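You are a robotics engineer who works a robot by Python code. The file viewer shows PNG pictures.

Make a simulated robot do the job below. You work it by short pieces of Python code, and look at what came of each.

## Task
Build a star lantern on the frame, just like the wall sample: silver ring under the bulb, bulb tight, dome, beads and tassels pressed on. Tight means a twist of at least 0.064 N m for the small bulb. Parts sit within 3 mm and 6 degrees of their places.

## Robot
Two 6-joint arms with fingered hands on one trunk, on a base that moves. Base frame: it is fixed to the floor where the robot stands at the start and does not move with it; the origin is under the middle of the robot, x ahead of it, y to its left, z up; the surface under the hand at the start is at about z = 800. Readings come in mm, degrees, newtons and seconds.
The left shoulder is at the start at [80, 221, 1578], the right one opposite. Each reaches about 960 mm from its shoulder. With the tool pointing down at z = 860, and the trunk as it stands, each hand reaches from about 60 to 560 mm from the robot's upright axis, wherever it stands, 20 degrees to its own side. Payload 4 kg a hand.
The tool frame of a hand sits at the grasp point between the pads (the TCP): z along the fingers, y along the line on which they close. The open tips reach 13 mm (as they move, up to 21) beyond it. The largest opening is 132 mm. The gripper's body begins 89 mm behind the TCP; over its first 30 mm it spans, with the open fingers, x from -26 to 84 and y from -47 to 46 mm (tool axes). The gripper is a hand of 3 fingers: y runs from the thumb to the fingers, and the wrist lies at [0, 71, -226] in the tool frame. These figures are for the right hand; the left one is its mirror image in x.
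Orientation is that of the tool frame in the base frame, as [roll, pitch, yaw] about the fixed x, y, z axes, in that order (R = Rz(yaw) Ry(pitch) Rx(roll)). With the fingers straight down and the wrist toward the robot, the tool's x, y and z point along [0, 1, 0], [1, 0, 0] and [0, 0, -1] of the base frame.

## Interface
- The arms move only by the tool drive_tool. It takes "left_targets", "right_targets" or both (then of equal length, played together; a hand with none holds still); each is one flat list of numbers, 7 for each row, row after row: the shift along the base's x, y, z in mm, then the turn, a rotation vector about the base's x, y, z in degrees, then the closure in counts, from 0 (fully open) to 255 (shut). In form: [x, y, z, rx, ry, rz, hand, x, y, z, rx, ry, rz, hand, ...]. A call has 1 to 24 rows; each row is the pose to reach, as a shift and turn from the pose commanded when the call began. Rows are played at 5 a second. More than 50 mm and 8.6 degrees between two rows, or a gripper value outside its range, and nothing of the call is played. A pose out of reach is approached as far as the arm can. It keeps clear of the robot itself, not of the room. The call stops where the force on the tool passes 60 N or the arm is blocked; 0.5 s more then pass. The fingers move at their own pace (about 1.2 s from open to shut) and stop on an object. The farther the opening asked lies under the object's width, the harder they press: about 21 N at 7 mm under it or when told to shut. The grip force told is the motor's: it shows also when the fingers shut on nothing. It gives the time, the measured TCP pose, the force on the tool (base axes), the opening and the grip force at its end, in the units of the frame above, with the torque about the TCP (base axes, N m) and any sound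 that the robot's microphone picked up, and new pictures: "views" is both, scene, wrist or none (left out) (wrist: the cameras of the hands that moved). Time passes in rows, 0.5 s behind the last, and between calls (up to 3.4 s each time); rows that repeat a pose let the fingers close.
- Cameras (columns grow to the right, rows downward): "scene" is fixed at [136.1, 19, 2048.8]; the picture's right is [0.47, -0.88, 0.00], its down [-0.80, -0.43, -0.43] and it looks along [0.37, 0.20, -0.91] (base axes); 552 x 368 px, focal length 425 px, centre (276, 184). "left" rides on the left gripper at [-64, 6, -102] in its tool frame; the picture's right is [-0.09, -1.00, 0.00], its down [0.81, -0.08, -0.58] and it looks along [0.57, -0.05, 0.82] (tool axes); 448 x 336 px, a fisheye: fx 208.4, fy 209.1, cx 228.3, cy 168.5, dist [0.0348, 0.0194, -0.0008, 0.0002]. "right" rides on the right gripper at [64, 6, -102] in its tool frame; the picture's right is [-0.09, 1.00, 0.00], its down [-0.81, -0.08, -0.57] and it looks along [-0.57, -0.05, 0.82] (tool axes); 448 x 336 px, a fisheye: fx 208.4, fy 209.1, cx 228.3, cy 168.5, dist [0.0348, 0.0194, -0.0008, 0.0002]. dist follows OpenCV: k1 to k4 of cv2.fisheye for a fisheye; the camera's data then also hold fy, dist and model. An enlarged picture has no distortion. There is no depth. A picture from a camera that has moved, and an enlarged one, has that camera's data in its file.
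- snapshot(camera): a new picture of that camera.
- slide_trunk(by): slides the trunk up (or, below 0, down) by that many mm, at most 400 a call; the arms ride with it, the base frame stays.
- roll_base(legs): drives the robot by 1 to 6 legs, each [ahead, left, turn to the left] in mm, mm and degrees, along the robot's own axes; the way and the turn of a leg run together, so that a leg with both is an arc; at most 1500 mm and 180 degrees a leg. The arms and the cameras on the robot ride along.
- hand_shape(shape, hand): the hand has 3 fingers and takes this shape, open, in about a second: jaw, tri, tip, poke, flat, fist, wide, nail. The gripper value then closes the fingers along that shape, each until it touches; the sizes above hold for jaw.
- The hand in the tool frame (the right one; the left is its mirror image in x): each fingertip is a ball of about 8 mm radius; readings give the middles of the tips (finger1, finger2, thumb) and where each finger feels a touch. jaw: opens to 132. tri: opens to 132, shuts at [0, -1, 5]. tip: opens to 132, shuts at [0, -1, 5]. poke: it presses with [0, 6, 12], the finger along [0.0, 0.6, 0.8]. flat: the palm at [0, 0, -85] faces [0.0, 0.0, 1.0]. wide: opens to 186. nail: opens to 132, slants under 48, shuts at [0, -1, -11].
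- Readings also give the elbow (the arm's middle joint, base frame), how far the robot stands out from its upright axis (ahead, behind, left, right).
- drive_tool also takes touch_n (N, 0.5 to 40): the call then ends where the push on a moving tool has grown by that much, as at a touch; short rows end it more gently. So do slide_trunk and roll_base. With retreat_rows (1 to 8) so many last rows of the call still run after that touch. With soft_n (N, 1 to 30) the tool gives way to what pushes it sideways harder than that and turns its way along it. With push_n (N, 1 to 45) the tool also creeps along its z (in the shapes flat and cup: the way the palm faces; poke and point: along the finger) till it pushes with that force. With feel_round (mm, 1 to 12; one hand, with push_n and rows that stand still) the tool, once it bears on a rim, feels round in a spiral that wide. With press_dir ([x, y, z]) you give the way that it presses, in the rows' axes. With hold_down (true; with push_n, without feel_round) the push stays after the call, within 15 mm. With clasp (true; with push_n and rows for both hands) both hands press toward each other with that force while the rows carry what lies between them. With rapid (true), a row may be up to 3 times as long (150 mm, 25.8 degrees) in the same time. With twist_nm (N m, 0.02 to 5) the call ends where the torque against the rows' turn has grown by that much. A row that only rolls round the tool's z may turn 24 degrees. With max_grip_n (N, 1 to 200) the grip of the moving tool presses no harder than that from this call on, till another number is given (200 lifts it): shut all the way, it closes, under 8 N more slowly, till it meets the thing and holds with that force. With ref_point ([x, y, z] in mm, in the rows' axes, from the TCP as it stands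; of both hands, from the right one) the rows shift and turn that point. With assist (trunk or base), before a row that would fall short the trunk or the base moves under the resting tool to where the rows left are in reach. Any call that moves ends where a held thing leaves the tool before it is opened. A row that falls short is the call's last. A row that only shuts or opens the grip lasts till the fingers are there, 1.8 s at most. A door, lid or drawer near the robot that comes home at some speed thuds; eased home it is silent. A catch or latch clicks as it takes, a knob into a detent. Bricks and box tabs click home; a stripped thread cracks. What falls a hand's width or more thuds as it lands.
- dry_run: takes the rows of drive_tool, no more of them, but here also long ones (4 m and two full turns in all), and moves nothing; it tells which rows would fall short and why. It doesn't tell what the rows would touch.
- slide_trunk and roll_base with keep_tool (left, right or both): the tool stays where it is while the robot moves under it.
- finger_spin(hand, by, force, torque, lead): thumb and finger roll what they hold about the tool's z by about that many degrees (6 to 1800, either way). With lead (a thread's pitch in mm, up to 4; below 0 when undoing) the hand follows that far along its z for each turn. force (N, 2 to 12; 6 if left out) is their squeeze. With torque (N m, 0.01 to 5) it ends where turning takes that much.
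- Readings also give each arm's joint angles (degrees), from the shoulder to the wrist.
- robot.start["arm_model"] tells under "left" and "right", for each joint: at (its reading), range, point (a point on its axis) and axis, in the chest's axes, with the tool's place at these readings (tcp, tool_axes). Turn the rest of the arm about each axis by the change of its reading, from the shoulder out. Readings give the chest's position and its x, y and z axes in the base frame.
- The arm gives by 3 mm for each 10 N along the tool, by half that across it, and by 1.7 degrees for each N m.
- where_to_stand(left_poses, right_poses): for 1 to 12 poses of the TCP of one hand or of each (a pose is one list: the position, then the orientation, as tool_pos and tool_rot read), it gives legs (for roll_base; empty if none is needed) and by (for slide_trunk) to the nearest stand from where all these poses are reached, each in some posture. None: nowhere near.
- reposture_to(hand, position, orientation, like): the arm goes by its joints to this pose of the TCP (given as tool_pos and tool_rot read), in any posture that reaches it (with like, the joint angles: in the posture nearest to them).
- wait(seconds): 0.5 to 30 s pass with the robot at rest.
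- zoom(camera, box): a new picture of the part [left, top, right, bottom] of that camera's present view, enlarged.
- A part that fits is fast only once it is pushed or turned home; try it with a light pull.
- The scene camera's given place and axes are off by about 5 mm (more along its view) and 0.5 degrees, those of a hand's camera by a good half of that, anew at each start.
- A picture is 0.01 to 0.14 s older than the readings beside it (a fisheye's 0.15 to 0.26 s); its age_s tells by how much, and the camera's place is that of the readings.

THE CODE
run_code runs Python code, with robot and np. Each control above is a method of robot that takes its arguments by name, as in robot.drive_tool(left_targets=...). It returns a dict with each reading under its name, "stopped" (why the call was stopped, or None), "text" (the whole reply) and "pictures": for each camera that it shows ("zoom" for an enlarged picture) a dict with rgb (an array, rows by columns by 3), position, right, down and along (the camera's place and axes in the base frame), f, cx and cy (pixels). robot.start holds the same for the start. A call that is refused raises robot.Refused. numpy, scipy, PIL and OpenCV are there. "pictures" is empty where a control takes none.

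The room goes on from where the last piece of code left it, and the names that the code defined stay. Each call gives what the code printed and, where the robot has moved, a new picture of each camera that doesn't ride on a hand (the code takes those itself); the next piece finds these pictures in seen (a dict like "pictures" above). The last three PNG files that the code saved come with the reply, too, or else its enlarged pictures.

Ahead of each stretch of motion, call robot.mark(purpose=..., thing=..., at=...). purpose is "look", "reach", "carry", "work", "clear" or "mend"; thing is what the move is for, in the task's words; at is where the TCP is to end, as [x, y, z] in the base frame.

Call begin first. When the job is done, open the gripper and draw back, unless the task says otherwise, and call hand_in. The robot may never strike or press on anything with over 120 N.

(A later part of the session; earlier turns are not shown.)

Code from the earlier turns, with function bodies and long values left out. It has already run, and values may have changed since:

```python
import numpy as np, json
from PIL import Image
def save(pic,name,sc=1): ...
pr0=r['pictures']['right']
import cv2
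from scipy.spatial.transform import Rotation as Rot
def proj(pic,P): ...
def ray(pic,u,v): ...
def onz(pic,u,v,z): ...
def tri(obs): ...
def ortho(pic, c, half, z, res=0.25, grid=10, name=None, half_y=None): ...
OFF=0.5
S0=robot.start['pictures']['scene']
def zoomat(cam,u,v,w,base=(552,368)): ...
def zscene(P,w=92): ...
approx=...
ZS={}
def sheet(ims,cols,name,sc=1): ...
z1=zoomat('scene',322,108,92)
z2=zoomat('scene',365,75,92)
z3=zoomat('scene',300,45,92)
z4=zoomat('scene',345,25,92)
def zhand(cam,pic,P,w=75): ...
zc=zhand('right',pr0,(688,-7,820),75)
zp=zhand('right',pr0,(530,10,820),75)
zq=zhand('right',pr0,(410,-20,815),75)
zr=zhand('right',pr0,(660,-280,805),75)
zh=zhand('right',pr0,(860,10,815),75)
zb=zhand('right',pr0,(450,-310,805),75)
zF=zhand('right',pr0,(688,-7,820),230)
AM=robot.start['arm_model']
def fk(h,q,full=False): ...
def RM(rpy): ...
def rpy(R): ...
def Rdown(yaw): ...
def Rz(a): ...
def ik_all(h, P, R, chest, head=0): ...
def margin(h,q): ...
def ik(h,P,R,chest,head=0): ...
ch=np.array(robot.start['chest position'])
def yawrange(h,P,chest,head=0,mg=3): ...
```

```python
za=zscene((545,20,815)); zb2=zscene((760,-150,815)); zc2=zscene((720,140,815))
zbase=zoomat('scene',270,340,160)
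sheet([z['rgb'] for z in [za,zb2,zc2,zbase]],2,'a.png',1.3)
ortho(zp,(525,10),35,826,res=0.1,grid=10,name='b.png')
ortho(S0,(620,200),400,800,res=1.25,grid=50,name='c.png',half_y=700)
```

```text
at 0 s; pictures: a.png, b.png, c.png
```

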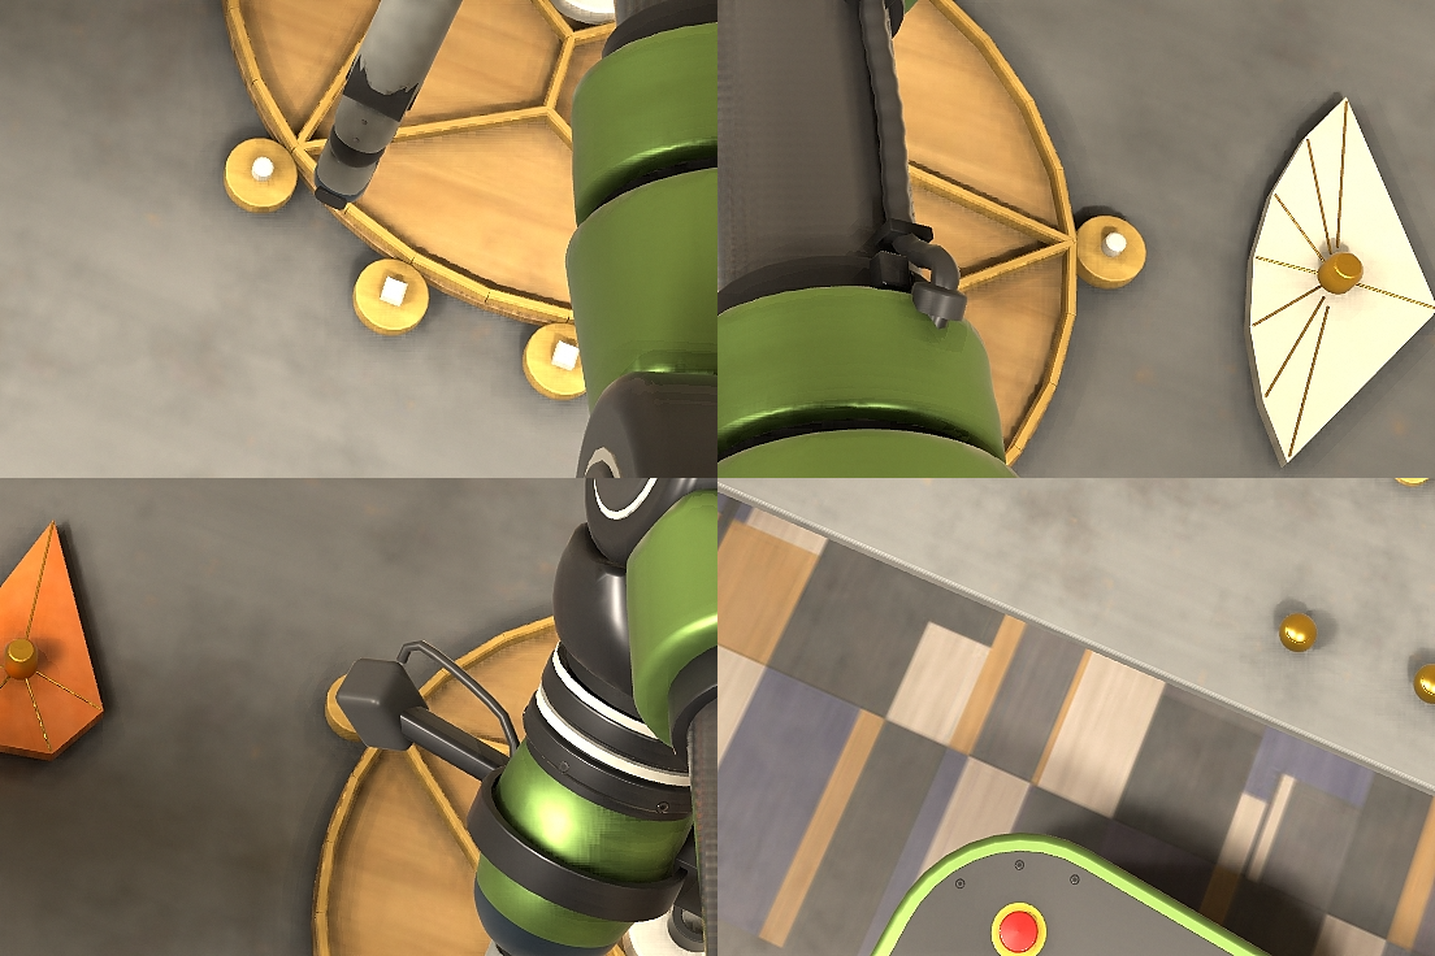

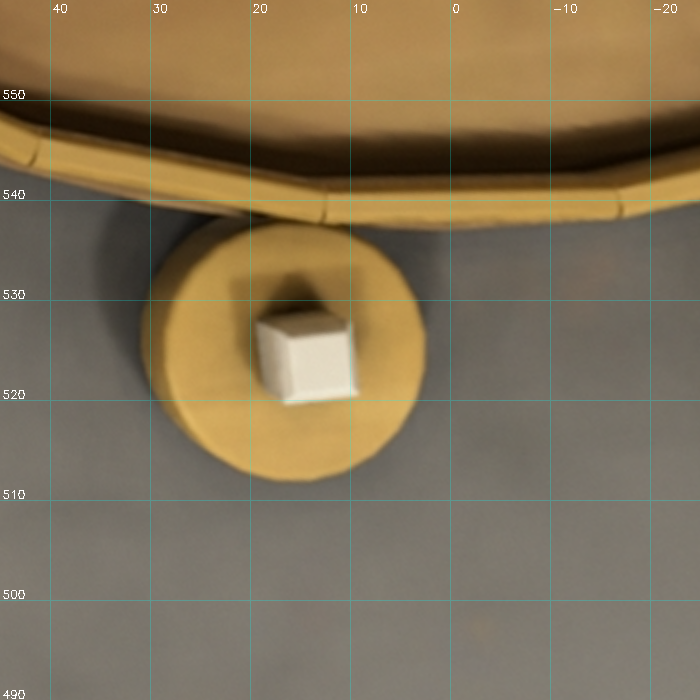

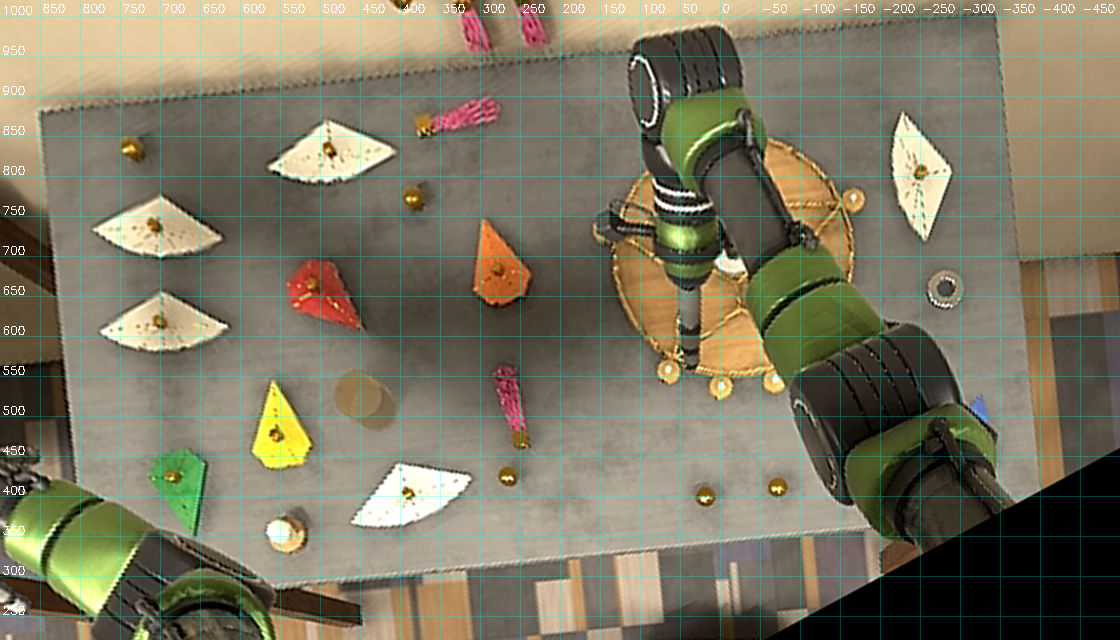

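```python
np.set_printoptions(precision=1,suppress=True,linewidth=160)
for y in range(-270,91,20):
    s=ik_all('left',(690,-8,830),Rdown(y),(130,100,1400))
    print(y,*[f"{q} m={margin('left',q):.0f}" for q in s])
for y in range(-270,91,30):
    s=ik_all('left',(690,-8,830),Rdown(y),(130,100,1500))
    print(y,*[f"{q} m={margin('left',q):.0f}" for q in s])
w=robot.where_to_stand(left_poses=[[835,735,820,180,0,-60],[850,15,830,180,0,-110],[870,390,820,180,0,-90],[352,545,850,180,0,-40]],right_poses=[[803,-250,820,180,0,-90],[450,-310,820,180,0,-130]])
print(w)
```

```text
-270
-250 [ -28.6   49.     0.    25.2 -150.3  101.6 -132.5] m=13 [ -28.6   49.     0.    25.2   29.7 -101.6   47.5] m=13
-230 [ -27.4   40.6    0.    41.1 -143.    97.7 -112.8] m=17 [-27.4  40.6   0.   41.1  37.  -97.7  67.2] m=17
-210 [ -26.9   34.3    0.    52.2 -139.9   89.4  -94.6] m=24 [-26.9  34.3   0.   52.2  40.1 -89.4  85.4] m=26
-190 [ -27.2   29.1    0.    61.  -141.1   79.1  -76.6] m=23 [-27.2  29.1   0.   61.   38.9 -79.1 103.4] m=36
-170 [ -28.4   24.9    0.    67.6 -147.1   68.7  -57.2] m=17 [-28.4  24.9   0.   67.6  32.9 -68.7 122.8] m=46
-150 [ -30.4   22.     0.    72.1 -158.3   59.9  -34.7] m=6 [-30.4  22.    0.   72.1  21.7 -59.9 145.3] m=27
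-130 [ -33.    20.7    0.    74.1 -174.4   55.2   -8.5] m=-10 [-33.   20.7   0.   74.1   5.6 -55.2 171.5] m=0
-110 [-35.8  21.    0.   73.6 168.1  56.3  19. ] m=-4 [ -35.8   21.     0.    73.6  -11.9  -56.3 -161. ] m=11
-90 [-38.2  23.    0.   70.6 153.7  62.9  43.9] m=10 [ -38.2   23.     0.    70.6  -26.3  -62.9 -136.1] m=36
-70 [-39.9  26.4   0.   65.3 144.6  72.6  65. ] m=19 [ -39.9   26.4    0.    65.3  -35.4  -72.6 -115. ] m=42
-50 [-40.7  31.    0.   57.8 140.5  83.2  83.6] m=24 [-40.7  31.    0.   57.8 -39.5 -83.2 -96.4] m=32
-30 [-40.7  36.6   0.   48.2 141.   92.9 101.5] m=22 [-40.7  36.6   0.   48.2 -39.  -92.9 -78.5] m=22
-10 [-39.9  43.4   0.   35.9 145.7  99.9 120.1] m=15 [-39.9  43.4   0.   35.9 -34.3 -99.9 -59.9] m=15
10
30
50
70
90
-270
-240
-210
-180 [ -27.7   33.5    0.    36.1 -137.    56.9  -82.5] m=27 [-27.7  33.5   0.   36.1  43.  -56.9  97.5] m=34
-150 [ -30.4   26.2    0.    48.5 -151.6   42.2  -45.2] m=12 [-30.4  26.2   0.   48.5  28.4 -42.2 134.8] m=37
-120 [-34.4  24.4   0.   51.4 175.4  36.    7.2] m=-11 [ -34.4   24.4    0.    51.4   -4.6  -36.  -172.8] m=-1
-90 [-38.2  27.5   0.   46.3 146.5  45.7  56. ] m=17 [ -38.2   27.5    0.    46.3  -33.5  -45.7 -124. ] m=44
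-60 [-40.4  36.8   0.   30.1 135.9  60.   91. ] m=28 [-40.4  36.8   0.   30.1 -44.1 -60.  -89. ] m=28
-30
0
30
60
90
{'stopped': None, 'text': 'legs: None\nby: None', 'legs': None, 'by': None, 'pictures': {}}
at 0 s; pictures: scene
```

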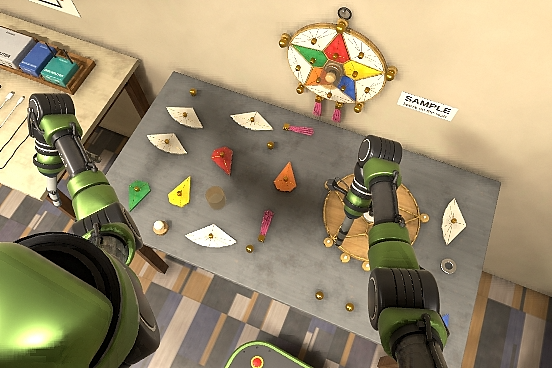

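```python
def wts(l=None,r=None):
    kw={}
    if l: kw['left_poses']=[[*p[:3],180,0,p[3]] for p in l]
    if r: kw['right_poses']=[[*p[:3],180,0,p[3]] for p in r]
    w=robot.where_to_stand(**kw); return w['legs'],w['by']
print(wts([(835,735,820,-90)]))
print(wts([(835,735,820,-90),(850,15,830,-150)]))
print(wts([(870,390,820,-110),(850,15,830,-150)]))
print(wts([(690,-8,830,90)]))
print(wts([(850,-8,830,90)]))
print(wts([(900,-8,830,90)]))
print(wts([(800,300,830,90)]))
print(wts(None,[(803,-250,820,-120),(850,15,830,-40)]))
print(wts([(740,705,820,-90),(830,490,820,-100),(750,80,830,-200),(352,545,850,-80)],[(803,-250,820,-120),(850,15,830,-40)]))
```

```text
([[300.0, 150.0, 0.0]], -300.0)
([[300.0, 150.0, 0.0]], -400.0)
([[150.0, 0.0, 0.0], [0.0, 0.0, -15.0]], -400.0)
(None, None)
(None, None)
(None, None)
(None, None)
([[225.0, 0.0, 0.0]], -300.0)
([[300.0, 75.0, 0.0], [0.0, 0.0, 15.0]], -100.0)
at 0 s; pictures: scene
```

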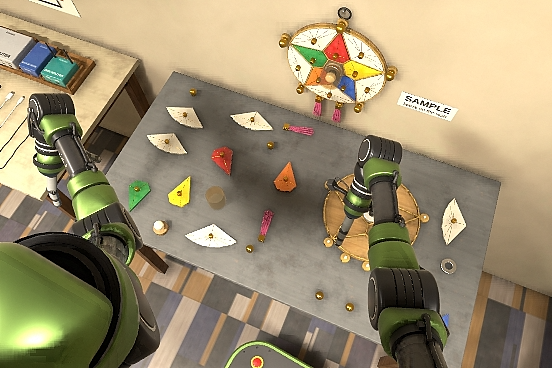

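```python
z=robot.zoom(camera='right',box=[0,20,150,200])['pictures']['zoom']; save(z,'a.png',2)
# virtual horizontal view from fisheye
def virt(pic,look,f=300,W=900,H=700,name=None):
    a=np.array(look,float); a/=np.linalg.norm(a); r=np.cross(a,[0,0,1]); r/=np.linalg.norm(r); d=np.cross(a,r)
    U,V=np.meshgrid(np.arange(W)-W/2,np.arange(H)-H/2)
    P=np.asarray(pic['position'])+(a*f+U[...,None]*r+V[...,None]*d)
    uv=proj(pic,P).astype(np.float32)
    im=cv2.remap(pic['rgb'].astype(np.uint8),uv[...,0]-OFF,uv[...,1]-OFF,cv2.INTER_CUBIC)
    if name: Image.fromarray(im).save(name)
    return im
virt(pr0,(-1,-0.3,-1),name='b.png')
for u,v in [(80,70),(40,85),(0,97),(90,115),(45,150),(0,195),(80,78),(0,110)]:
    o,d=ray(pr0,u,v); print(u,v,np.round(d,3),'az',np.degrees(np.arctan2(d[1],d[0])).round(1),'at x=0',(o+d*(0-o[0])/d[0]))
for u,v in [(65,50),(59,65),(85,130),(100,135)]:
    print([onz(pr0,u,v,z) for z in (200,300)])
for u,v in [(222,366),(240,347),(258,340),(275,345),(320,366)]:
    print([onz(S0,u,v,z) for z in (200,300)])
```

```text
80 70 [-0.6 -0.  -0.8] az -179.8 at x=0 [  0.  105.6 376.2]
40 85 [-0.7 -0.  -0.7] az -179.9 at x=0 [  0.  106.3 593.4]
0 97 [-0.8  0.  -0.5] az 178.7 at x=0 [  0.  120.5 740.5]
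90 115 [-0.6 -0.2 -0.8] az -162.4 at x=0 [  0.  -74.5 405.9]
45 150 [-0.8 -0.2 -0.6] az -162.4 at x=0 [  0.  -74.  678.8]
0 195 [-0.9 -0.3 -0.4] az -161.9 at x=0 [  0.  -80.2 876.8]
80 78 [-0.6 -0.  -0.8] az -176.9 at x=0 [  0.   76.3 390.8]
0 110 [-0.9 -0.  -0.5] az -178.4 at x=0 [  0.   91.  756.2]
[array([-193.7,  222.1,  200. ]), array([-109. ,  209.4,  300. ])]
[array([-258.8,  164.5,  200. ]), array([-167. ,  158.2,  300. ])]
[array([-240.4, -203.7,  200. ]), array([-150.5, -169.3,  300. ])]
[array([-153.4, -247.9,  200. ]), array([ -73.2, -208.7,  300. ])]
[array([ 91., 240., 200.]), array([ 93.4, 228. , 300. ])]
[array([186.5, 212.6, 200. ]), array([183.8, 202.2, 300. ])]
[array([244.7, 161.3, 200. ]), array([238.8, 153.6, 300. ])]
[array([260.8,  90.9, 200. ]), array([254.,  87., 300.])]
[array([ 276.9, -104.9,  200. ]), array([269.3, -98.2, 300. ])]
at 0 s; pictures: a.png, b.png
```

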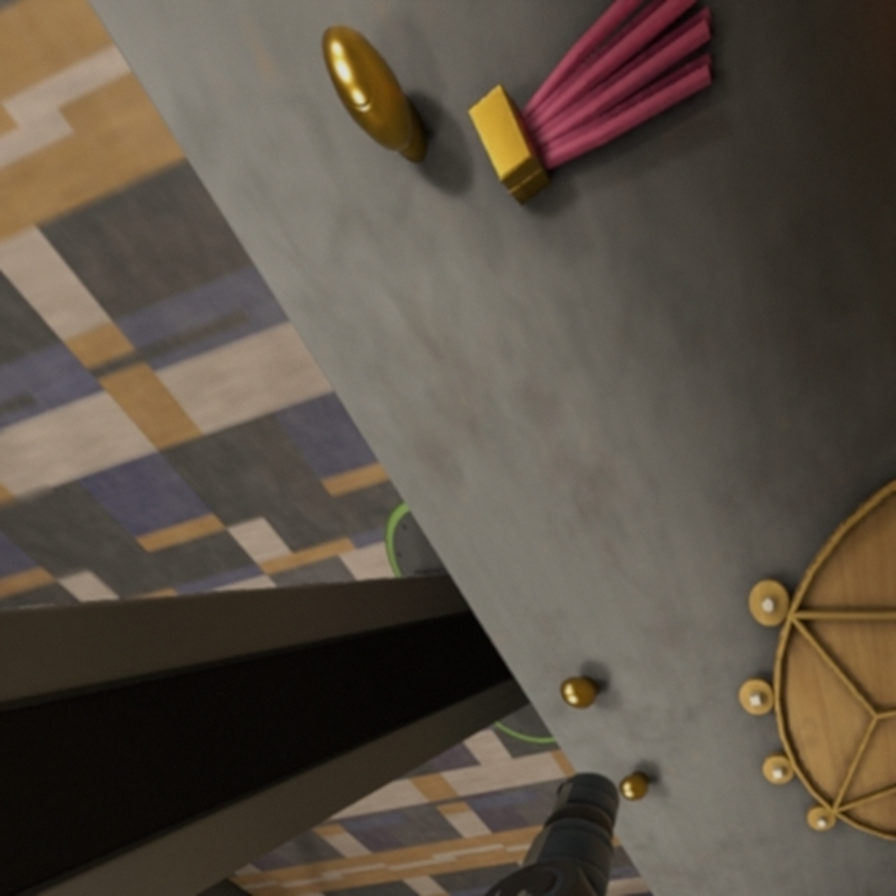

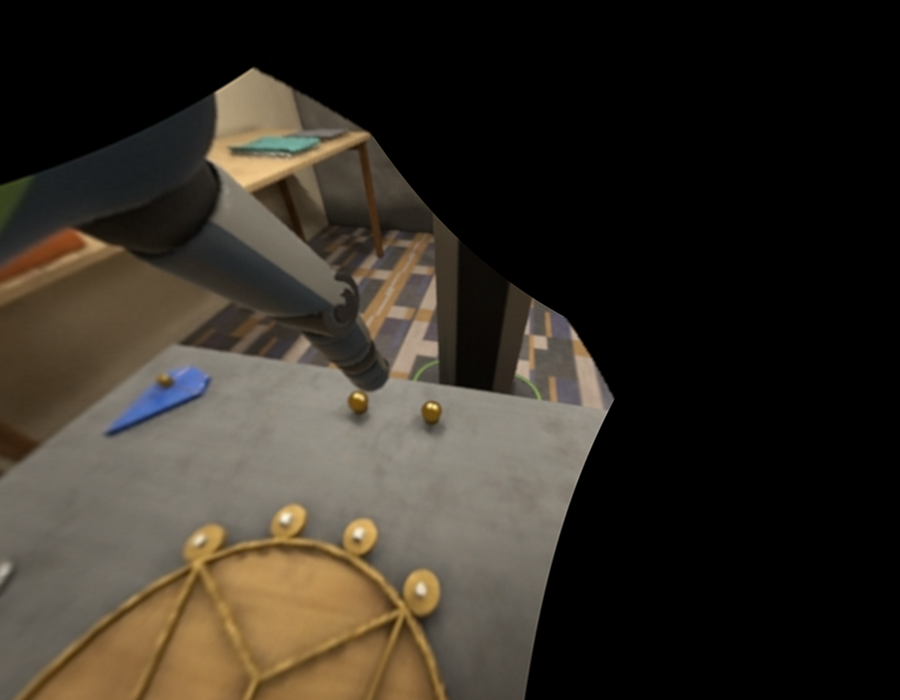

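```python
C0=np.array([688,-7.]); TH0=7.5
def pol(r,a,z=830): return np.array([C0[0]+r*np.cos(np.radians(a)),C0[1]+r*np.sin(np.radians(a)),z])
# fast vectorised approx IK (chest level)
def fastq(h,P,yaws,chest,head=0):
    sg=1 if h=='left' else -1
    S=np.array(chest)+Rz(head)@np.array([76,221*sg,0])
    ya=np.radians(np.asarray(yaws,float)); ty=np.stack([np.sin(ya),-np.cos(ya),0*ya],-1)
    W=np.array(P)+71*ty+np.array([0,0,226.]); d=W-S; D=np.linalg.norm(d,axis=1); a,b=377.,344.
    ok=D<a+b-3
    az=np.arctan2(d[:,1],d[:,0]); el=np.arctan2(np.hypot(d[:,0],d[:,1]),-d[:,2])
    al=np.arccos(np.clip((a*a+D*D-b*b)/(2*a*D),-1,1)); be=np.pi-np.arccos(np.clip((a*a+b*b-D*D)/(2*a*b),-1,1))
    fa=el-al+be; F=np.stack([np.sin(fa)*np.cos(az),np.sin(fa)*np.sin(az),-np.cos(fa)],-1)
    L=-0.64*ty+np.array([0,0,-0.769])
    q6=np.degrees(np.arccos((F*L).sum(1)))
    psi=(np.degrees(np.arctan2(ty[:,1],ty[:,0])-az)+180)%360-180
    elz=S[2]-a*np.cos(el-al)
    m=np.minimum.reduce([113-q6,q6-22,(165-abs(psi)),145-np.degrees(be),np.degrees(be)-20,105-abs(np.degrees(az)-head),np.degrees(el-al)+55,(elz-930)/5])
    return np.where(ok,m,-99),psi,np.degrees(az)
jobs=[('left','green',(422,685,818),pol(62,79.5),-121.5),('left','yellow',(475,555,818),pol(62,-64.5),-67),('left','red',(660,505,818),pol(62,7.5),139.5),
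('left','orange',(685,278,818),pol(62,151.5),136),('right','orange',(685,278,818),pol(62,151.5),136),('right','blue',(450,-320,818),pol(62,-136.5),-133),
('left','f1',(402,392,818),pol(112,-100.5),65),('left','f2',(618,700,818),pol(112,187.5),7),('left','f3',(740,705,818),pol(112,115.5),-60),('left','f4',(830,490,818),pol(112,43.5),-139),('right','f5',(803,-250,818),pol(112,-28.5),-121)]
free=[('left',(835,735,818)),('left',(773,385,818)),('left',(425,265,818)),('left',(352,545,850)),('left',(505,435,850)),('right',(400,20,818)),('right',(412,-70,818)),('right',(660,-280,806)),('left',pol(163,7.5)),('left',pol(163,79.5)),('right',pol(163,-64.5)),('left',(865,365,812))]
Y=np.arange(-180,180,5.)
def evalstand(chest,head,verbose=False):
    ms=[]
    for h,n,P,Q,dl in jobs:
        m1,p1,a1=fastq(h,P,Y,chest,head); m2,p2,a2=fastq(h,Q,Y+dl,chest,head)
        m=np.minimum(m1,m2); same=(p1*p2>0)
        i=np.argmax(m); j=np.argmax(np.where(same,m,-99))
        if verbose: print(h,n,'best',Y[i],round(m[i]),round(p1[i]),round(p2[i]),'| same side',Y[j],round(np.where(same,m,-99)[j]),round(p1[j]),round(p2[j]))
        if not(h=='right' and n=='orange'): ms.append(m[i])
    for h,P in free:
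        m1,p1,a1=fastq(h,P,Y,chest,head); ms.append(m1.max())
        if verbose: print(h,np.round(P),round(m1.max()),Y[np.argmax(m1)],Y[m1>0].astype(int).tolist().__len__()*5)
    return min(ms)
res=[]
for x in (150,200,250,300):
  for y in (50,100,150,200,250):
    for z in (1300,1350,1400,1450,1500):
      for hd in (-15,0,6,15):
        res.append((evalstand((x,y,z),hd),x,y,z,hd))
res.sort(reverse=True); print(res[:25])
for x in (150,200,250,300): print([r for r in res if r[1]==x][:4])
evalstand(res[0][1:4],res[0][4],True)
```

```text
[(np.float64(14.672051990209063), 300, 100, 1450, 0), (np.float64(13.576008179652867), 250, 150, 1400, 0), (np.float64(12.824388796525284), 250, 100, 1400, 0), (np.float64(12.509181309357906), 250, 200, 1400, 0), (np.float64(12.479171029200906), 200, 200, 1400, -15), (np.float64(12.338019578566474), 250, 150, 1450, -15), (np.float64(11.948458204000886), 250, 150, 1450, 0), (np.float64(11.465040211353639), 200, 150, 1400, -15), (np.float64(11.439086890135531), 300, 150, 1500, 0), (np.float64(11.40330160070657), 250, 150, 1400, 6), (np.float64(11.220169507914257), 300, 200, 1450, 0), (np.float64(11.13051837308118), 300, 100, 1400, 0), (np.float64(10.244491398256287), 250, 250, 1450, -15), (np.float64(9.545099727170928), 250, 150, 1400, -15), (np.float64(9.449363383283345), 150, 200, 1350, -15), (np.float64(9.4261096068483), 250, 100, 1400, -15), (np.float64(9.106249668103345), 300, 50, 1400, 0), (np.float64(9.100654118481298), 300, 50, 1400, 6), (np.float64(9.056790747940362), 300, 100, 1450, 6), (np.float64(8.991616251630694), 250, 100, 1350, 6), (np.float64(8.87087606639343), 150, 150, 1350, -15), (np.float64(8.736636575765736), 250, 200, 1500, -15), (np.float64(8.728661186297117), 200, 150, 1350, 0), (np.float64(8.72469895237423), 250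, 150, 1350, 0), (np.float64(8.655116306771333), 250, 200, 1350, 0)]
[(np.float64(9.449363383283345), 150, 200, 1350, -15), (np.float64(8.87087606639343), 150, 150, 1350, -15), (np.float64(0.7985089488928736), 150, 250, 1350, -15), (np.float64(2.1388271989053464e-06), 150, 100, 1350, -15)]
[(np.float64(12.479171029200906), 200, 200, 1400, -15), (np.float64(11.465040211353639), 200, 150, 1400, -15), (np.float64(8.728661186297117), 200, 150, 1350, 0), (np.float64(8.50797809919331), 200, 250, 1350, -15)]
[(np.float64(13.576008179652867), 250, 150, 1400, 0), (np.float64(12.824388796525284), 250, 100, 1400, 0), (np.float64(12.509181309357906), 250, 200, 1400, 0), (np.float64(12.338019578566474), 250, 150, 1450, -15)]
[(np.float64(14.672051990209063), 300, 100, 1450, 0), (np.float64(11.439086890135531), 300, 150, 1500, 0), (np.float64(11.220169507914257), 300, 200, 1450, 0), (np.float64(11.13051837308118), 300, 100, 1400, 0)]
left green best 35.0 29 -129 -129 | same side 35.0 29 -129 -129
left yellow best 10.0 29 -136 -90 | same side 10.0 29 -136 -90
left red best 10.0 29 -101 92 | same side -70.0 1 164 18
left orange best 175.0 19 80 -80 | same side -180.0 -99 85 -75
right orange best -125.0 29 85 -94 | same side 145.0 5 2 156
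right blue best 130.0 28 90 -93 | same side 50.0 -8 22 169
left f1 best 55.0 16 -55 79 | same side 155.0 -8 -3 -173
left f2 best -85.0 29 120 -98 | same side -170.0 1 37 164
left f3 best -110.0 29 106 132 | same side -110.0 29 106 132
left f4 best -30.0 30 -134 127 | same side 45.0 14 -58 -147
right f5 best -35.0 29 -99 96 | same side 50.0 -2 -20 -167
left [835 735 818] 15 -75.0 80
left [773 385 818] 29 -5.0 245
left [425 265 818] 16 145.0 225
left [352 545 850] 27 75.0 115
left [505 435 850] 26 20.0 210
right [400  20 818] 24 65.0 175
right [412 -70 818] 15 40.0 195
right [ 660 -280  806] 30 -80.0 240
left [850.  14. 830.] 32 -165.0 190
left [718. 153. 830.] 29 170.0 230
right [ 758. -154.  830.] 29 -165.0 230
left [865 365 812] 34 -160.0 335
at 0 s; pictures: none, as the robot has not moved
```

```python
from scipy.interpolate import PchipInterpolator, CubicSpline
from scipy.ndimage import gaussian_filter1d, maximum_filter1d
ST=dict(robot.start); GR={'left':0,'right':0}
LOG=[]
def upd(r):
    for k,v in r.items():
        if k not in('pictures','text','stopped'): ST[k]=v
    LOG.append({k:v for k,v in r.items() if k!='pictures'})
    return r
def pose(h): return np.array(ST[h+'_tool_pos'],float),RM(ST[h+'_tool_rot'])
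def yawof(R): return np.degrees(np.arctan2(R[1,0],R[0,0]))
def ikc(h,P,R):
    c=np.array(ST['chest position']); A=np.array(ST['chest axes']).T
    s=[q for q in ik_all(h,A.T@(np.array(P)-c),A.T@R,(0,0,0)) if q[5]<0]
    return s[0] if s else None
def shoulder(h):
    return np.array(ST['chest position'])+np.array(ST['chest axes']).T@np.array(AM[h]['point'][1])
def tiltR(h,P,t):
    d=np.array(P)-shoulder(h); az=np.arctan2(d[1],d[0])
    return Rot.from_rotvec(np.radians(t)*np.array([np.sin(az),-np.cos(az),0])).as_matrix()
def plan(h,wps,vmax=44,wmax=7.8,q6max=109,R0=None,Rend=None,ease=True,n=None,maxrows=24):
    """wps: list of (x,y,z,yaw(unwrapped, relative handled by caller),grip); starts from the measured pose."""
    P0,Rs=pose(h); y0=yawof(Rs)
    W=np.array([[*P0,y0,GR[h]]]+[list(w) for w in wps],float)
    W[0,3]+=360*np.round((W[1,3]-y0)/360)
    seg=np.maximum(np.linalg.norm(np.diff(W[:,:3],axis=0),axis=1)/vmax,np.abs(np.diff(W[:,3]))/wmax); seg=np.maximum(seg,0.6)
    s=np.r_[0,np.cumsum(seg)]; f=PchipInterpolator(s,W,axis=0)
    ss=np.linspace(0,s[-1],160); X=f(ss); u=ss/ss[-1]
    E0=Rot.from_matrix(Rs@Rdown(y0).T).as_rotvec()
    E1=np.zeros(3) if Rend is None else Rot.from_matrix(Rend@Rdown(W[-1,3]).T).as_rotvec()
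    sm=u*u*(3-2*u)
    Rb=[Rot.from_rotvec(E0*(1-a)+E1*a).as_matrix()@Rdown(x[3]) for x,a in zip(X,sm)]
    need=np.zeros(len(X))
    for i,x in enumerate(X):
        for t in range(0,50,2):
            q=ikc(h,x[:3],tiltR(h,x[:3],t)@Rb[i])
            if q is not None and -q[5]<=q6max: need[i]=t;break
        else: need[i]=0
    if need.max()>0:
        tl=gaussian_filter1d(maximum_filter1d(need,21),7,mode='nearest')
        tl*=np.clip(np.minimum(u,1-u)/0.12,0,1)**1
    else: tl=need
    Rr=Rot.from_matrix([tiltR(h,x[:3],t)@R for x,t,R in zip(X,tl,Rb)])
    dl=np.maximum(np.linalg.norm(np.diff(X[:,:3],axis=0),axis=1)/vmax,np.degrees((Rr[1:]*Rr[:-1].inv()).magnitude())/wmax)
    L=np.r_[0,np.cumsum(np.maximum(dl,1e-6))]
    N=n or int(np.ceil(L[-1]+(1.0 if ease else 0)))
    N=max(N,1)
    w=np.ones(N)
    if ease and N>=3: w[0]=0.6; w[-1]=0.45
    tt=np.cumsum(w)/w.sum()*L[-1]; idx=np.interp(tt,L,np.arange(len(L)))
    from scipy.spatial.transform import Slerp
    Ro=Slerp(np.arange(len(L)),Rr)(np.clip(idx,0,len(L)-1)).as_matrix()
    Xo=np.array([np.interp(idx,np.arange(len(L)),X[:,k]) for k in range(5)]).T
    return [(x[:3],R,x[4]) for x,R in zip(Xo,Ro)]
def rows(h,path,base=None):
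    P0,R0=base or pose(h); out=[]; prev=np.zeros(3)
    for P,R,g in path:
        rv=Rot.from_matrix(R@R0.T).as_rotvec()
        a=np.linalg.norm(rv)
        if a>1e-6:
            alt=rv*(1-2*np.pi/a)
            if np.linalg.norm(alt-prev)<np.linalg.norm(rv-prev): rv=alt
        prev=rv
        out+= [*map(float,P-P0),*map(float,np.degrees(rv)),float(np.clip(round(g),0,255))]
    return out
def check(h,path,show=False):
    qs=[ikc(h,P,R) for P,R,g in path]
    if show:
        for (P,R,g),q in zip(path,qs): print(P,'yaw %.0f tilt %.0f g %.0f'%(yawof(R),np.degrees(np.arccos(-R[2,2])),g),q)
    if any(q is None for q in qs): return 'UNREACH'
    qs=np.array([ST[h+'_joint angles']]+qs)
    return 'n=%d margin=%.1f maxdq=%.1f maxtilt=%.0f'%(len(path),min(margin(h,q) for q in qs[1:]),np.abs(np.diff(qs,axis=0)).max(),max(np.degrees(np.arccos(np.clip(-R[2,2],-1,1))) for P,R,g in path))
def brief(r,h=None):
    for hh in ([h] if h else ['left','right']):
        print(hh,'pos',r[hh+'_tool_pos'],'rot',r[hh+'_tool_rot'],'F',r[hh+'_wrist_force'],'T',r[hh+'_ft_torque'],'w',r[hh+'_grip_width'],'gf',r[hh+'_grasp_force'])
    if r['stopped']: print('STOPPED:',r['stopped'])
    known=('t:','left_','right_','trunk travel','robot x','stands out','chest')
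    for l in r['text'].split('\n'):
        if not l.startswith(known) or 'touch' in l or 'mean' in l: print('  |',l)
pR=plan('right',[(200,-470,1130,130,170)],n=20)
pL=plan('left',[(172,535,1130,35,170)],n=20)
print(check('right',pR,True)); print(check('left',pL,True))
d=robot.dry_run(left_targets=rows('left',pL),right_targets=rows('right',pR)); print(d['text'])
```

```text
[ 559.7   33.5 1005.9] yaw 91 tilt 5 g 3 [ -24.9   35.9    0.    50.4   17.5 -118.1   27.3]
[ 549.2   18.9 1009.5] yaw 92 tilt 12 g 8 [ -24.    26.     0.    68.1   16.5 -118.6   25.1]
[ 539.5    5.3 1012.8] yaw 94 tilt 20 g 12 [ -23.1   18.1    0.    80.6   15.2 -115.9   22.1]
[ 530.4   -7.5 1016. ] yaw 96 tilt 28 g 17 [ -22.2   10.9    0.    90.3   13.9 -111.2   18.7]
[ 519.8  -22.4 1019.7] yaw 98 tilt 36 g 22 [ -21.2    4.1    0.    98.3   12.4 -105.4   15.2]
[ 494.2  -58.2 1028.5] yaw 101 tilt 38 g 33 [ -19.    -2.4    0.   106.8    8.9 -106.2   10.6]
[ 468.6  -94.  1037.3] yaw 102 tilt 39 g 45 [ -16.7   -8.4    0.   114.1    4.9 -106.5    5.7]
[ 443.  -129.9 1046.2] yaw 104 tilt 40 g 57 [ -14.2  -14.     0.   120.4    0.4 -106.6    0.7]
[ 417.4 -165.7 1055. ] yaw 105 tilt 40 g 69 [ -11.5  -19.1    0.   125.9   -4.7 -106.8   -4.4]
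[ 391.8 -201.5 1063.8] yaw 106 tilt 40 g 81 [  -8.7  -23.9    0.   130.5  -10.4 -106.4   -9.6]
[ 366.2 -237.3 1072.7] yaw 107 tilt 39 g 93 [  -5.8  -27.9    0.   134.2  -16.6 -106.5  -15.1]
[ 340.6 -273.2 1081.5] yaw 108 tilt 38 g 105 [  -2.6  -31.3    0.   137.2  -23.4 -106.4  -21. ]
[ 315.  -309.  1090.3] yaw 111 tilt 37 g 117 [   1.3  -33.9    0.   139.3  -30.5 -106.   -27.6]
[ 289.4 -344.8 1099.2] yaw 115 tilt 35 g 129 [   6.7  -35.2    0.   140.6  -37.6 -105.8  -36.5]
[ 263.8 -380.7 1108. ] yaw 120 tilt 32 g 140 [  14.7  -34.8    0.   141.4  -43.6 -104.7  -48.9]
[ 242.1 -411.1 1115.5] yaw 125 tilt 27 g 150 [  24.5  -31.9    0.   141.7  -46.6 -104.1  -64.5]
[ 232.6 -424.4 1118.8] yaw 126 tilt 19 g 155 [  31.4  -26.5    0.   140.9  -46.3 -108.   -78.5]
[ 221.7 -439.6 1122.5] yaw 128 tilt 11 g 160 [  38.2  -20.8    0.   139.1  -46.1 -111.5  -92.1]
[ 207.8 -459.  1127.3] yaw 129 tilt 3 g 166 [  45.5  -14.9    0.   136.3  -45.6 -114.  -105.6]
[ 200. -470. 1130.] yaw 130 tilt 0 g 170 [  49.1  -12.1    0.   134.7  -45.1 -114.8 -111.7]
n=20 margin=-3.6 maxdq=17.7 maxtilt=40
[ 301.8  717.5 1045.8] yaw 89 tilt 1 g 3 [  59.3   31.1    0.    64.6  -37.3 -111.8  -69.3]
[ 297.5  711.4 1048.6] yaw 87 tilt 4 g 9 [  59.2   27.4    0.    71.2  -38.1 -110.9  -70.8]
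[ 293.2  705.3 1051.4] yaw 85 tilt 7 g 14 [  59.    24.     0.    77.   -38.7 -109.7  -72. ]
[ 288.8  699.2 1054.2] yaw 84 tilt 10 g 20 [  58.8   20.7    0.    82.3  -39.3 -108.2  -73. ]
[ 281.2  688.5 1059.1] yaw 80 tilt 9 g 30 [  58.7   18.4    0.    86.4  -40.3 -107.9  -77. ]
[ 273.8  678.  1064. ] yaw 77 tilt 8 g 39 [  58.7   16.6    0.    89.8  -41.2 -107.9  -81.2]
[ 266.2  667.4 1068.9] yaw 74 tilt 8 g 49 [  58.7   14.7    0.    93.3  -41.8 -107.7  -85.3]
[ 258.8  657.  1073.7] yaw 71 tilt 6 g 59 [  58.8   13.     0.    96.4  -42.3 -107.6  -89.5]
[ 251.5  646.8 1078.4] yaw 68 tilt 5 g 68 [  58.9   11.5    0.    99.2  -42.7 -107.5  -93.6]
[ 244.3  636.7 1083.1] yaw 65 tilt 4 g 77 [  59.1   10.1    0.   101.9  -42.8 -107.4  -97.7]
[ 237.2  626.6 1087.7] yaw 62 tilt 3 g 86 [  59.3    8.7    0.   104.5  -42.8 -107.4 -101.8]
[ 230.   616.6 1092.3] yaw 59 tilt 1 g 95 [  59.5    7.4    0.   107.1  -42.6 -107.3 -105.8]
[ 222.6  606.1 1097.2] yaw 56 tilt 0 g 105 [  59.8    5.8    0.   110.   -42.2 -107.  -109.8]
[ 214.8  595.1 1102.3] yaw 53 tilt 0 g 115 [  60.     3.7    0.   113.5  -41.6 -106.1 -113.3]
[ 206.9  584.1 1107.3] yaw 49 tilt 0 g 125 [  60.3    1.4    0.   117.   -40.8 -105.  -116.6]
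[ 199.1  573.  1112.4] yaw 46 tilt 0 g 135 [  60.7   -0.8    0.   120.4  -39.9 -103.8 -119.9]
[ 191.2  562.  1117.5] yaw 43 tilt 0 g 145 [  61.1   -3.     0.   123.8  -38.7 -102.7 -123.2]
[ 183.4  551.  1122.6] yaw 40 tilt 0 g 155 [  61.7   -5.3    0.   127.   -37.5 -101.5 -126.4]
[ 175.5  540.  1127.7] yaw 36 tilt 0 g 165 [  62.3   -7.5    0.   130.2  -36.  -100.2 -129.6]
[ 172.  535. 1130.] yaw 35 tilt 0 g 170 [  62.6   -8.5    0.   131.6  -35.3  -99.6 -131.1]
n=20 margin=3.2 maxdq=6.6 maxtilt=10
right hand would fall short: row 1, 2, 3, 4, 5, 6, 7, 8, 9, 10, 11, 12, 13, 14, 15, 16, 17, 18, 19, 20 (row 1: joint 5 at its end (1 is at the shoulder); short by 12.0 mm and 5.0 degrees; another posture of the arm reaches the last pose; with assist the robot looks for a place from which the rows are in reach)
left fingertips at the last pose, as now bent (base frame): [[203.0, 466.0, 1127.0], [223.0, 480.0, 1127.0], [127.0, 595.0, 1127.0]]
right fingertips at the last pose, as now bent (base frame): [[247.0, -415.0, 1125.0], [262.0, -433.0, 1125.0], [140.0, -520.0, 1126.0]]
at 0 s; pictures: scene
```

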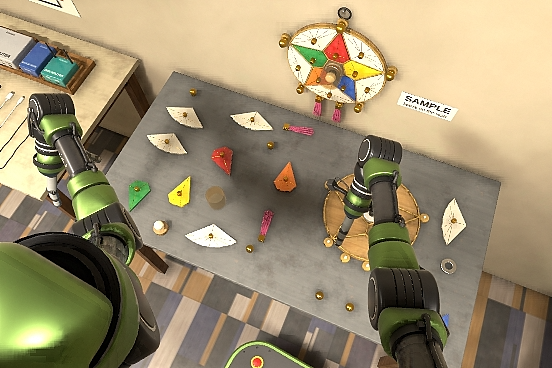

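```python
def mg(h,P,yaw,chest,head=0,dzs=(0,70)):
    m=99; q0=None
    for dz in dzs:
        q=ik(h,np.array(P)+[0,0,dz],Rdown(yaw),chest,head)
        if q is None: return -99,None
        if q0 is None: q0=q
        m=min(m,margin(h,q),q[3]-15,-q[5]-20)
    return m,q0
YY=np.arange(-180,180,10.)
def bestyaw(h,P,Q,dl,chest,head=0,top=1):
    out=[]
    for y in YY:
        m1,q1=mg(h,P,y,chest,head)
        if m1<0: continue
        m2,q2=mg(h,Q,y+dl,chest,head)
        if m2<0: continue
        out.append((round(min(m1,m2)),y,round(q1[6]),round(q2[6])))
    out.sort(reverse=True); return out[:top]
fans={'f1':((402,392,818),195),'f2':((618,700,818),180),'f3':((740,705,818),175),'f4':((830,490,818),183),'f5':((803,-250,818),93)}
for chest in [(230,150,1420),(250,150,1450),(200,170,1380)]:
    print('chest',chest)
    for h,n,P,Q,dl in jobs[:6]:
        print(' ',h,n,bestyaw(h,P,Q,dl,chest,top=3))
    for h,P in free:
        ms=[mg(h,P,y,chest)[0] for y in YY]; print(' ',h,np.round(P),round(max(ms)),YY[np.argmax(ms)],end=';')
    print()
chest=(230,150,1420)
for n,(P,a) in fans.items():
    h='right' if n=='f5' else 'left'
    for t in (43.5,115.5,187.5,-100.5,-28.5):
        dl=(t-a+180)%360-180
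        b=bestyaw(h,P,pol(112,t),dl,chest,top=40)
        same=[x for x in b if x[2]*x[3]>0]
        print(n,t,round(dl),'best',b[:1],'same',same[:2])
```

```text
chest (230, 150, 1420)
  left green [(27, np.float64(30.0), -117, -133), (26, np.float64(-60.0), 127, 117), (25, np.float64(-50.0), 138, 127)]
  left yellow [(18, np.float64(20.0), -101, -78), (18, np.float64(-100.0), 105, 138), (17, np.float64(10.0), -110, -88)]
  left red [(15, np.float64(0.0), -102, 79), (12, np.float64(10.0), -94, 88), (10, np.float64(-10.0), -111, 70)]
  left orange [(7, np.float64(170.0), 88, -92), (7, np.float64(-180.0), 96, -84), (3, np.float64(-10.0), -83, 80)]
  right orange [(10, np.float64(-140.0), -81, 102), (9, np.float64(-130.0), -89, 94), (5, np.float64(-150.0), -72, 110)]
  right blue [(7, np.float64(130.0), -90, 92), (3, np.float64(120.0), -83, 99), (0, np.float64(140.0), -97, 84)]
  left [835 735 818] 26 -90.0;  left [773 385 818] 36 -130.0;  left [425 265 818] 11 -60.0;  left [352 545 850] 8 -80.0;  left [505 435 850] 11 -140.0;  right [400  20 818] 9 -120.0;  right [412 -70 818] 8 -160.0;  right [ 660 -280  806] 37 -160.0;  left [850.  14. 830.] 29 -90.0;  left [718. 153. 830.] 34 -160.0;  right [ 758. -154.  830.] 35 -140.0;  left [865 365 812] 39 -50.0;
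chest (250, 150, 1450)
  left green [(31, np.float64(30.0), -117, -129), (29, np.float64(40.0), -108, -118), (27, np.float64(20.0), -127, -140)]
  left yellow [(22, np.float64(-100.0), 98, 137), (21, np.float64(10.0), -109, -83), (20, np.float64(20.0), -100, -74)]
  left red [(18, np.float64(0.0), -100, 78), (16, np.float64(10.0), -92, 87), (13, np.float64(-10.0), -108, 69)]
  left orange [(11, np.float64(170.0), 85, -88), (8, np.float64(-180.0), 93, -80), (6, np.float64(-10.0), -79, 78)]
  right orange [(13, np.float64(-130.0), -85, 91), (12, np.float64(-140.0), -77, 99), (7, np.float64(-150.0), -68, 107)]
  right blue [(10, np.float64(130.0), -89, 88), (9, np.float64(120.0), -82, 95), (4, np.float64(140.0), -96, 81)]
  left [835 735 818] 24 -20.0;  left [773 385 818] 39 -130.0;  left [425 265 818] 15 -70.0;  left [352 545 850] 12 60.0;  left [505 435 850] 14 -140.0;  right [400  20 818] 14 -110.0;  right [412 -70 818] 12 -150.0;  right [ 660 -280  806] 40 -80.0;  left [850.  14. 830.] 27 -90.0;  left [718. 153. 830.] 38 -160.0;  right [ 758. -154.  830.] 38 -60.0;  left [865 365 812] 41 -140.0;
chest (200, 170, 1380)
  left green [(21, np.float64(20.0), -124, -147), (20, np.float64(-70.0), 126, 110), (19, np.float64(30.0), -115, -136)]
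  left yellow [(14, np.float64(10.0), -108, -89), (14, np.float64(-110.0), 108, 127), (12, np.float64(0.0), -116, -99)]
  left red [(11, np.float64(0.0), -103, 80), (10, np.float64(-10.0), -111, 70), (6, np.float64(-20.0), -120, 59)]
  left orange [(5, np.float64(170.0), 94, -96), (5, np.float64(-180.0), 102, -88)]
  right orange [(8, np.float64(-140.0), -88, 103), (3, np.float64(-150.0), -80, 111), (2, np.float64(-130.0), -96, 96)]
  right blue [(0, np.float64(130.0), -94, 94)]
  left [835 735 818] 31 -90.0;  left [773 385 818] 33 -130.0;  left [425 265 818] 8 160.0;  left [352 545 850] 2 -100.0;  left [505 435 850] 6 -140.0;  right [400  20 818] 4 -130.0;  right [412 -70 818] 4 -170.0;  right [ 660 -280  806] 32 -160.0;  left [850.  14. 830.] 23 -150.0;  left [718. 153. 830.] 31 -80.0;  right [ 758. -154.  830.] 31 -140.0;  left [865 365 812] 39 -50.0;
f1 43.5 -152 best [(8, np.float64(-10.0), -71, 130)] same [(4, np.float64(-80.0), 155, 66)]
f1 115.5 -80 best [(8, np.float64(-10.0), -71, -130)] same [(8, np.float64(-10.0), -71, -130), (7, np.float64(-20.0), -76, -141)]
f1 187.5 -8 best [(6, np.float64(-50.0), -99, -88)] same [(6, np.float64(-50.0), -99, -88), (6, np.float64(-150.0), 66, 163)]
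f1 -100.5 64 best [(8, np.float64(-140.0), 72, -97)] same []
f1 -28.5 136 best [] same []
f2 43.5 -136 best [(20, np.float64(-10.0), -137, 148)] same [(17, np.float64(-70.0), 144, 88), (12, np.float64(40.0), -91, -145)]
f2 115.5 -64 best [(28, np.float64(-100.0), 113, 135)] same [(28, np.float64(-100.0), 113, 135), (26, np.float64(-10.0), -137, -116)]
f2 187.5 8 best [(28, np.float64(-100.0), 113, -118)] same []
f2 -100.5 80 best [(10, np.float64(-130.0), 88, -73)] same []
f2 -28.5 152 best [(18, np.float64(30.0), -99, 114)] same []
f3 43.5 -132 best [(26, np.float64(-20.0), -137, 141)] same [(17, np.float64(30.0), -88, -151), (14, np.float64(40.0), -79, -139)]
f3 115.5 -60 best [(32, np.float64(-110.0), 109, 130)] same [(32, np.float64(-110.0), 109, 130), (29, np.float64(-20.0), -137, -120)]
f3 187.5 12 best [(32, np.float64(-110.0), 109, -122)] same [(1, np.float64(-170.0), 56, 163)]
f3 -100.5 84 best [(16, np.float64(-140.0), 83, -78)] same []
f3 -28.5 156 best [(22, np.float64(20.0), -97, 108)] same []
f4 43.5 -140 best [(36, np.float64(-30.0), -121, 122)] same [(5, np.float64(30.0), -67, -162), (5, np.float64(-90.0), 161, 68)]
f4 115.5 -68 best [(32, np.float64(-20.0), -111, -128)] same [(32, np.float64(-20.0), -111, -128), (30, np.float64(-110.0), 136, 122)]
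f4 187.5 4 best [(31, np.float64(-110.0), 136, -130)] same [(12, np.float64(-170.0), 79, 153), (8, np.float64(-60.0), -156, -86)]
f4 -100.5 76 best [(25, np.float64(-140.0), 105, -86)] same []
f4 -28.5 148 best [(10, np.float64(20.0), -76, 99)] same []
f5 43.5 -50 best [(33, np.float64(-60.0), 118, -134)] same [(8, np.float64(-10.0), 75, 162), (5, np.float64(-120.0), -165, -80)]
f5 115.5 22 best [(29, np.float64(-50.0), 109, 134)] same [(29, np.float64(-50.0), 109, 134), (25, np.float64(-140.0), -139, -116)]
f5 187.5 94 best [(17, np.float64(-130.0), -152, 121)] same [(15, np.float64(170.0), -91, -154), (12, np.float64(160.0), -82, -140)]
f5 -100.5 166 best [(13, np.float64(170.0), -91, 100)] same []
f5 -28.5 -122 best [(19, np.float64(-30.0), 91, -108)] same []
at 0 s; pictures: none, as the robot has not moved
```

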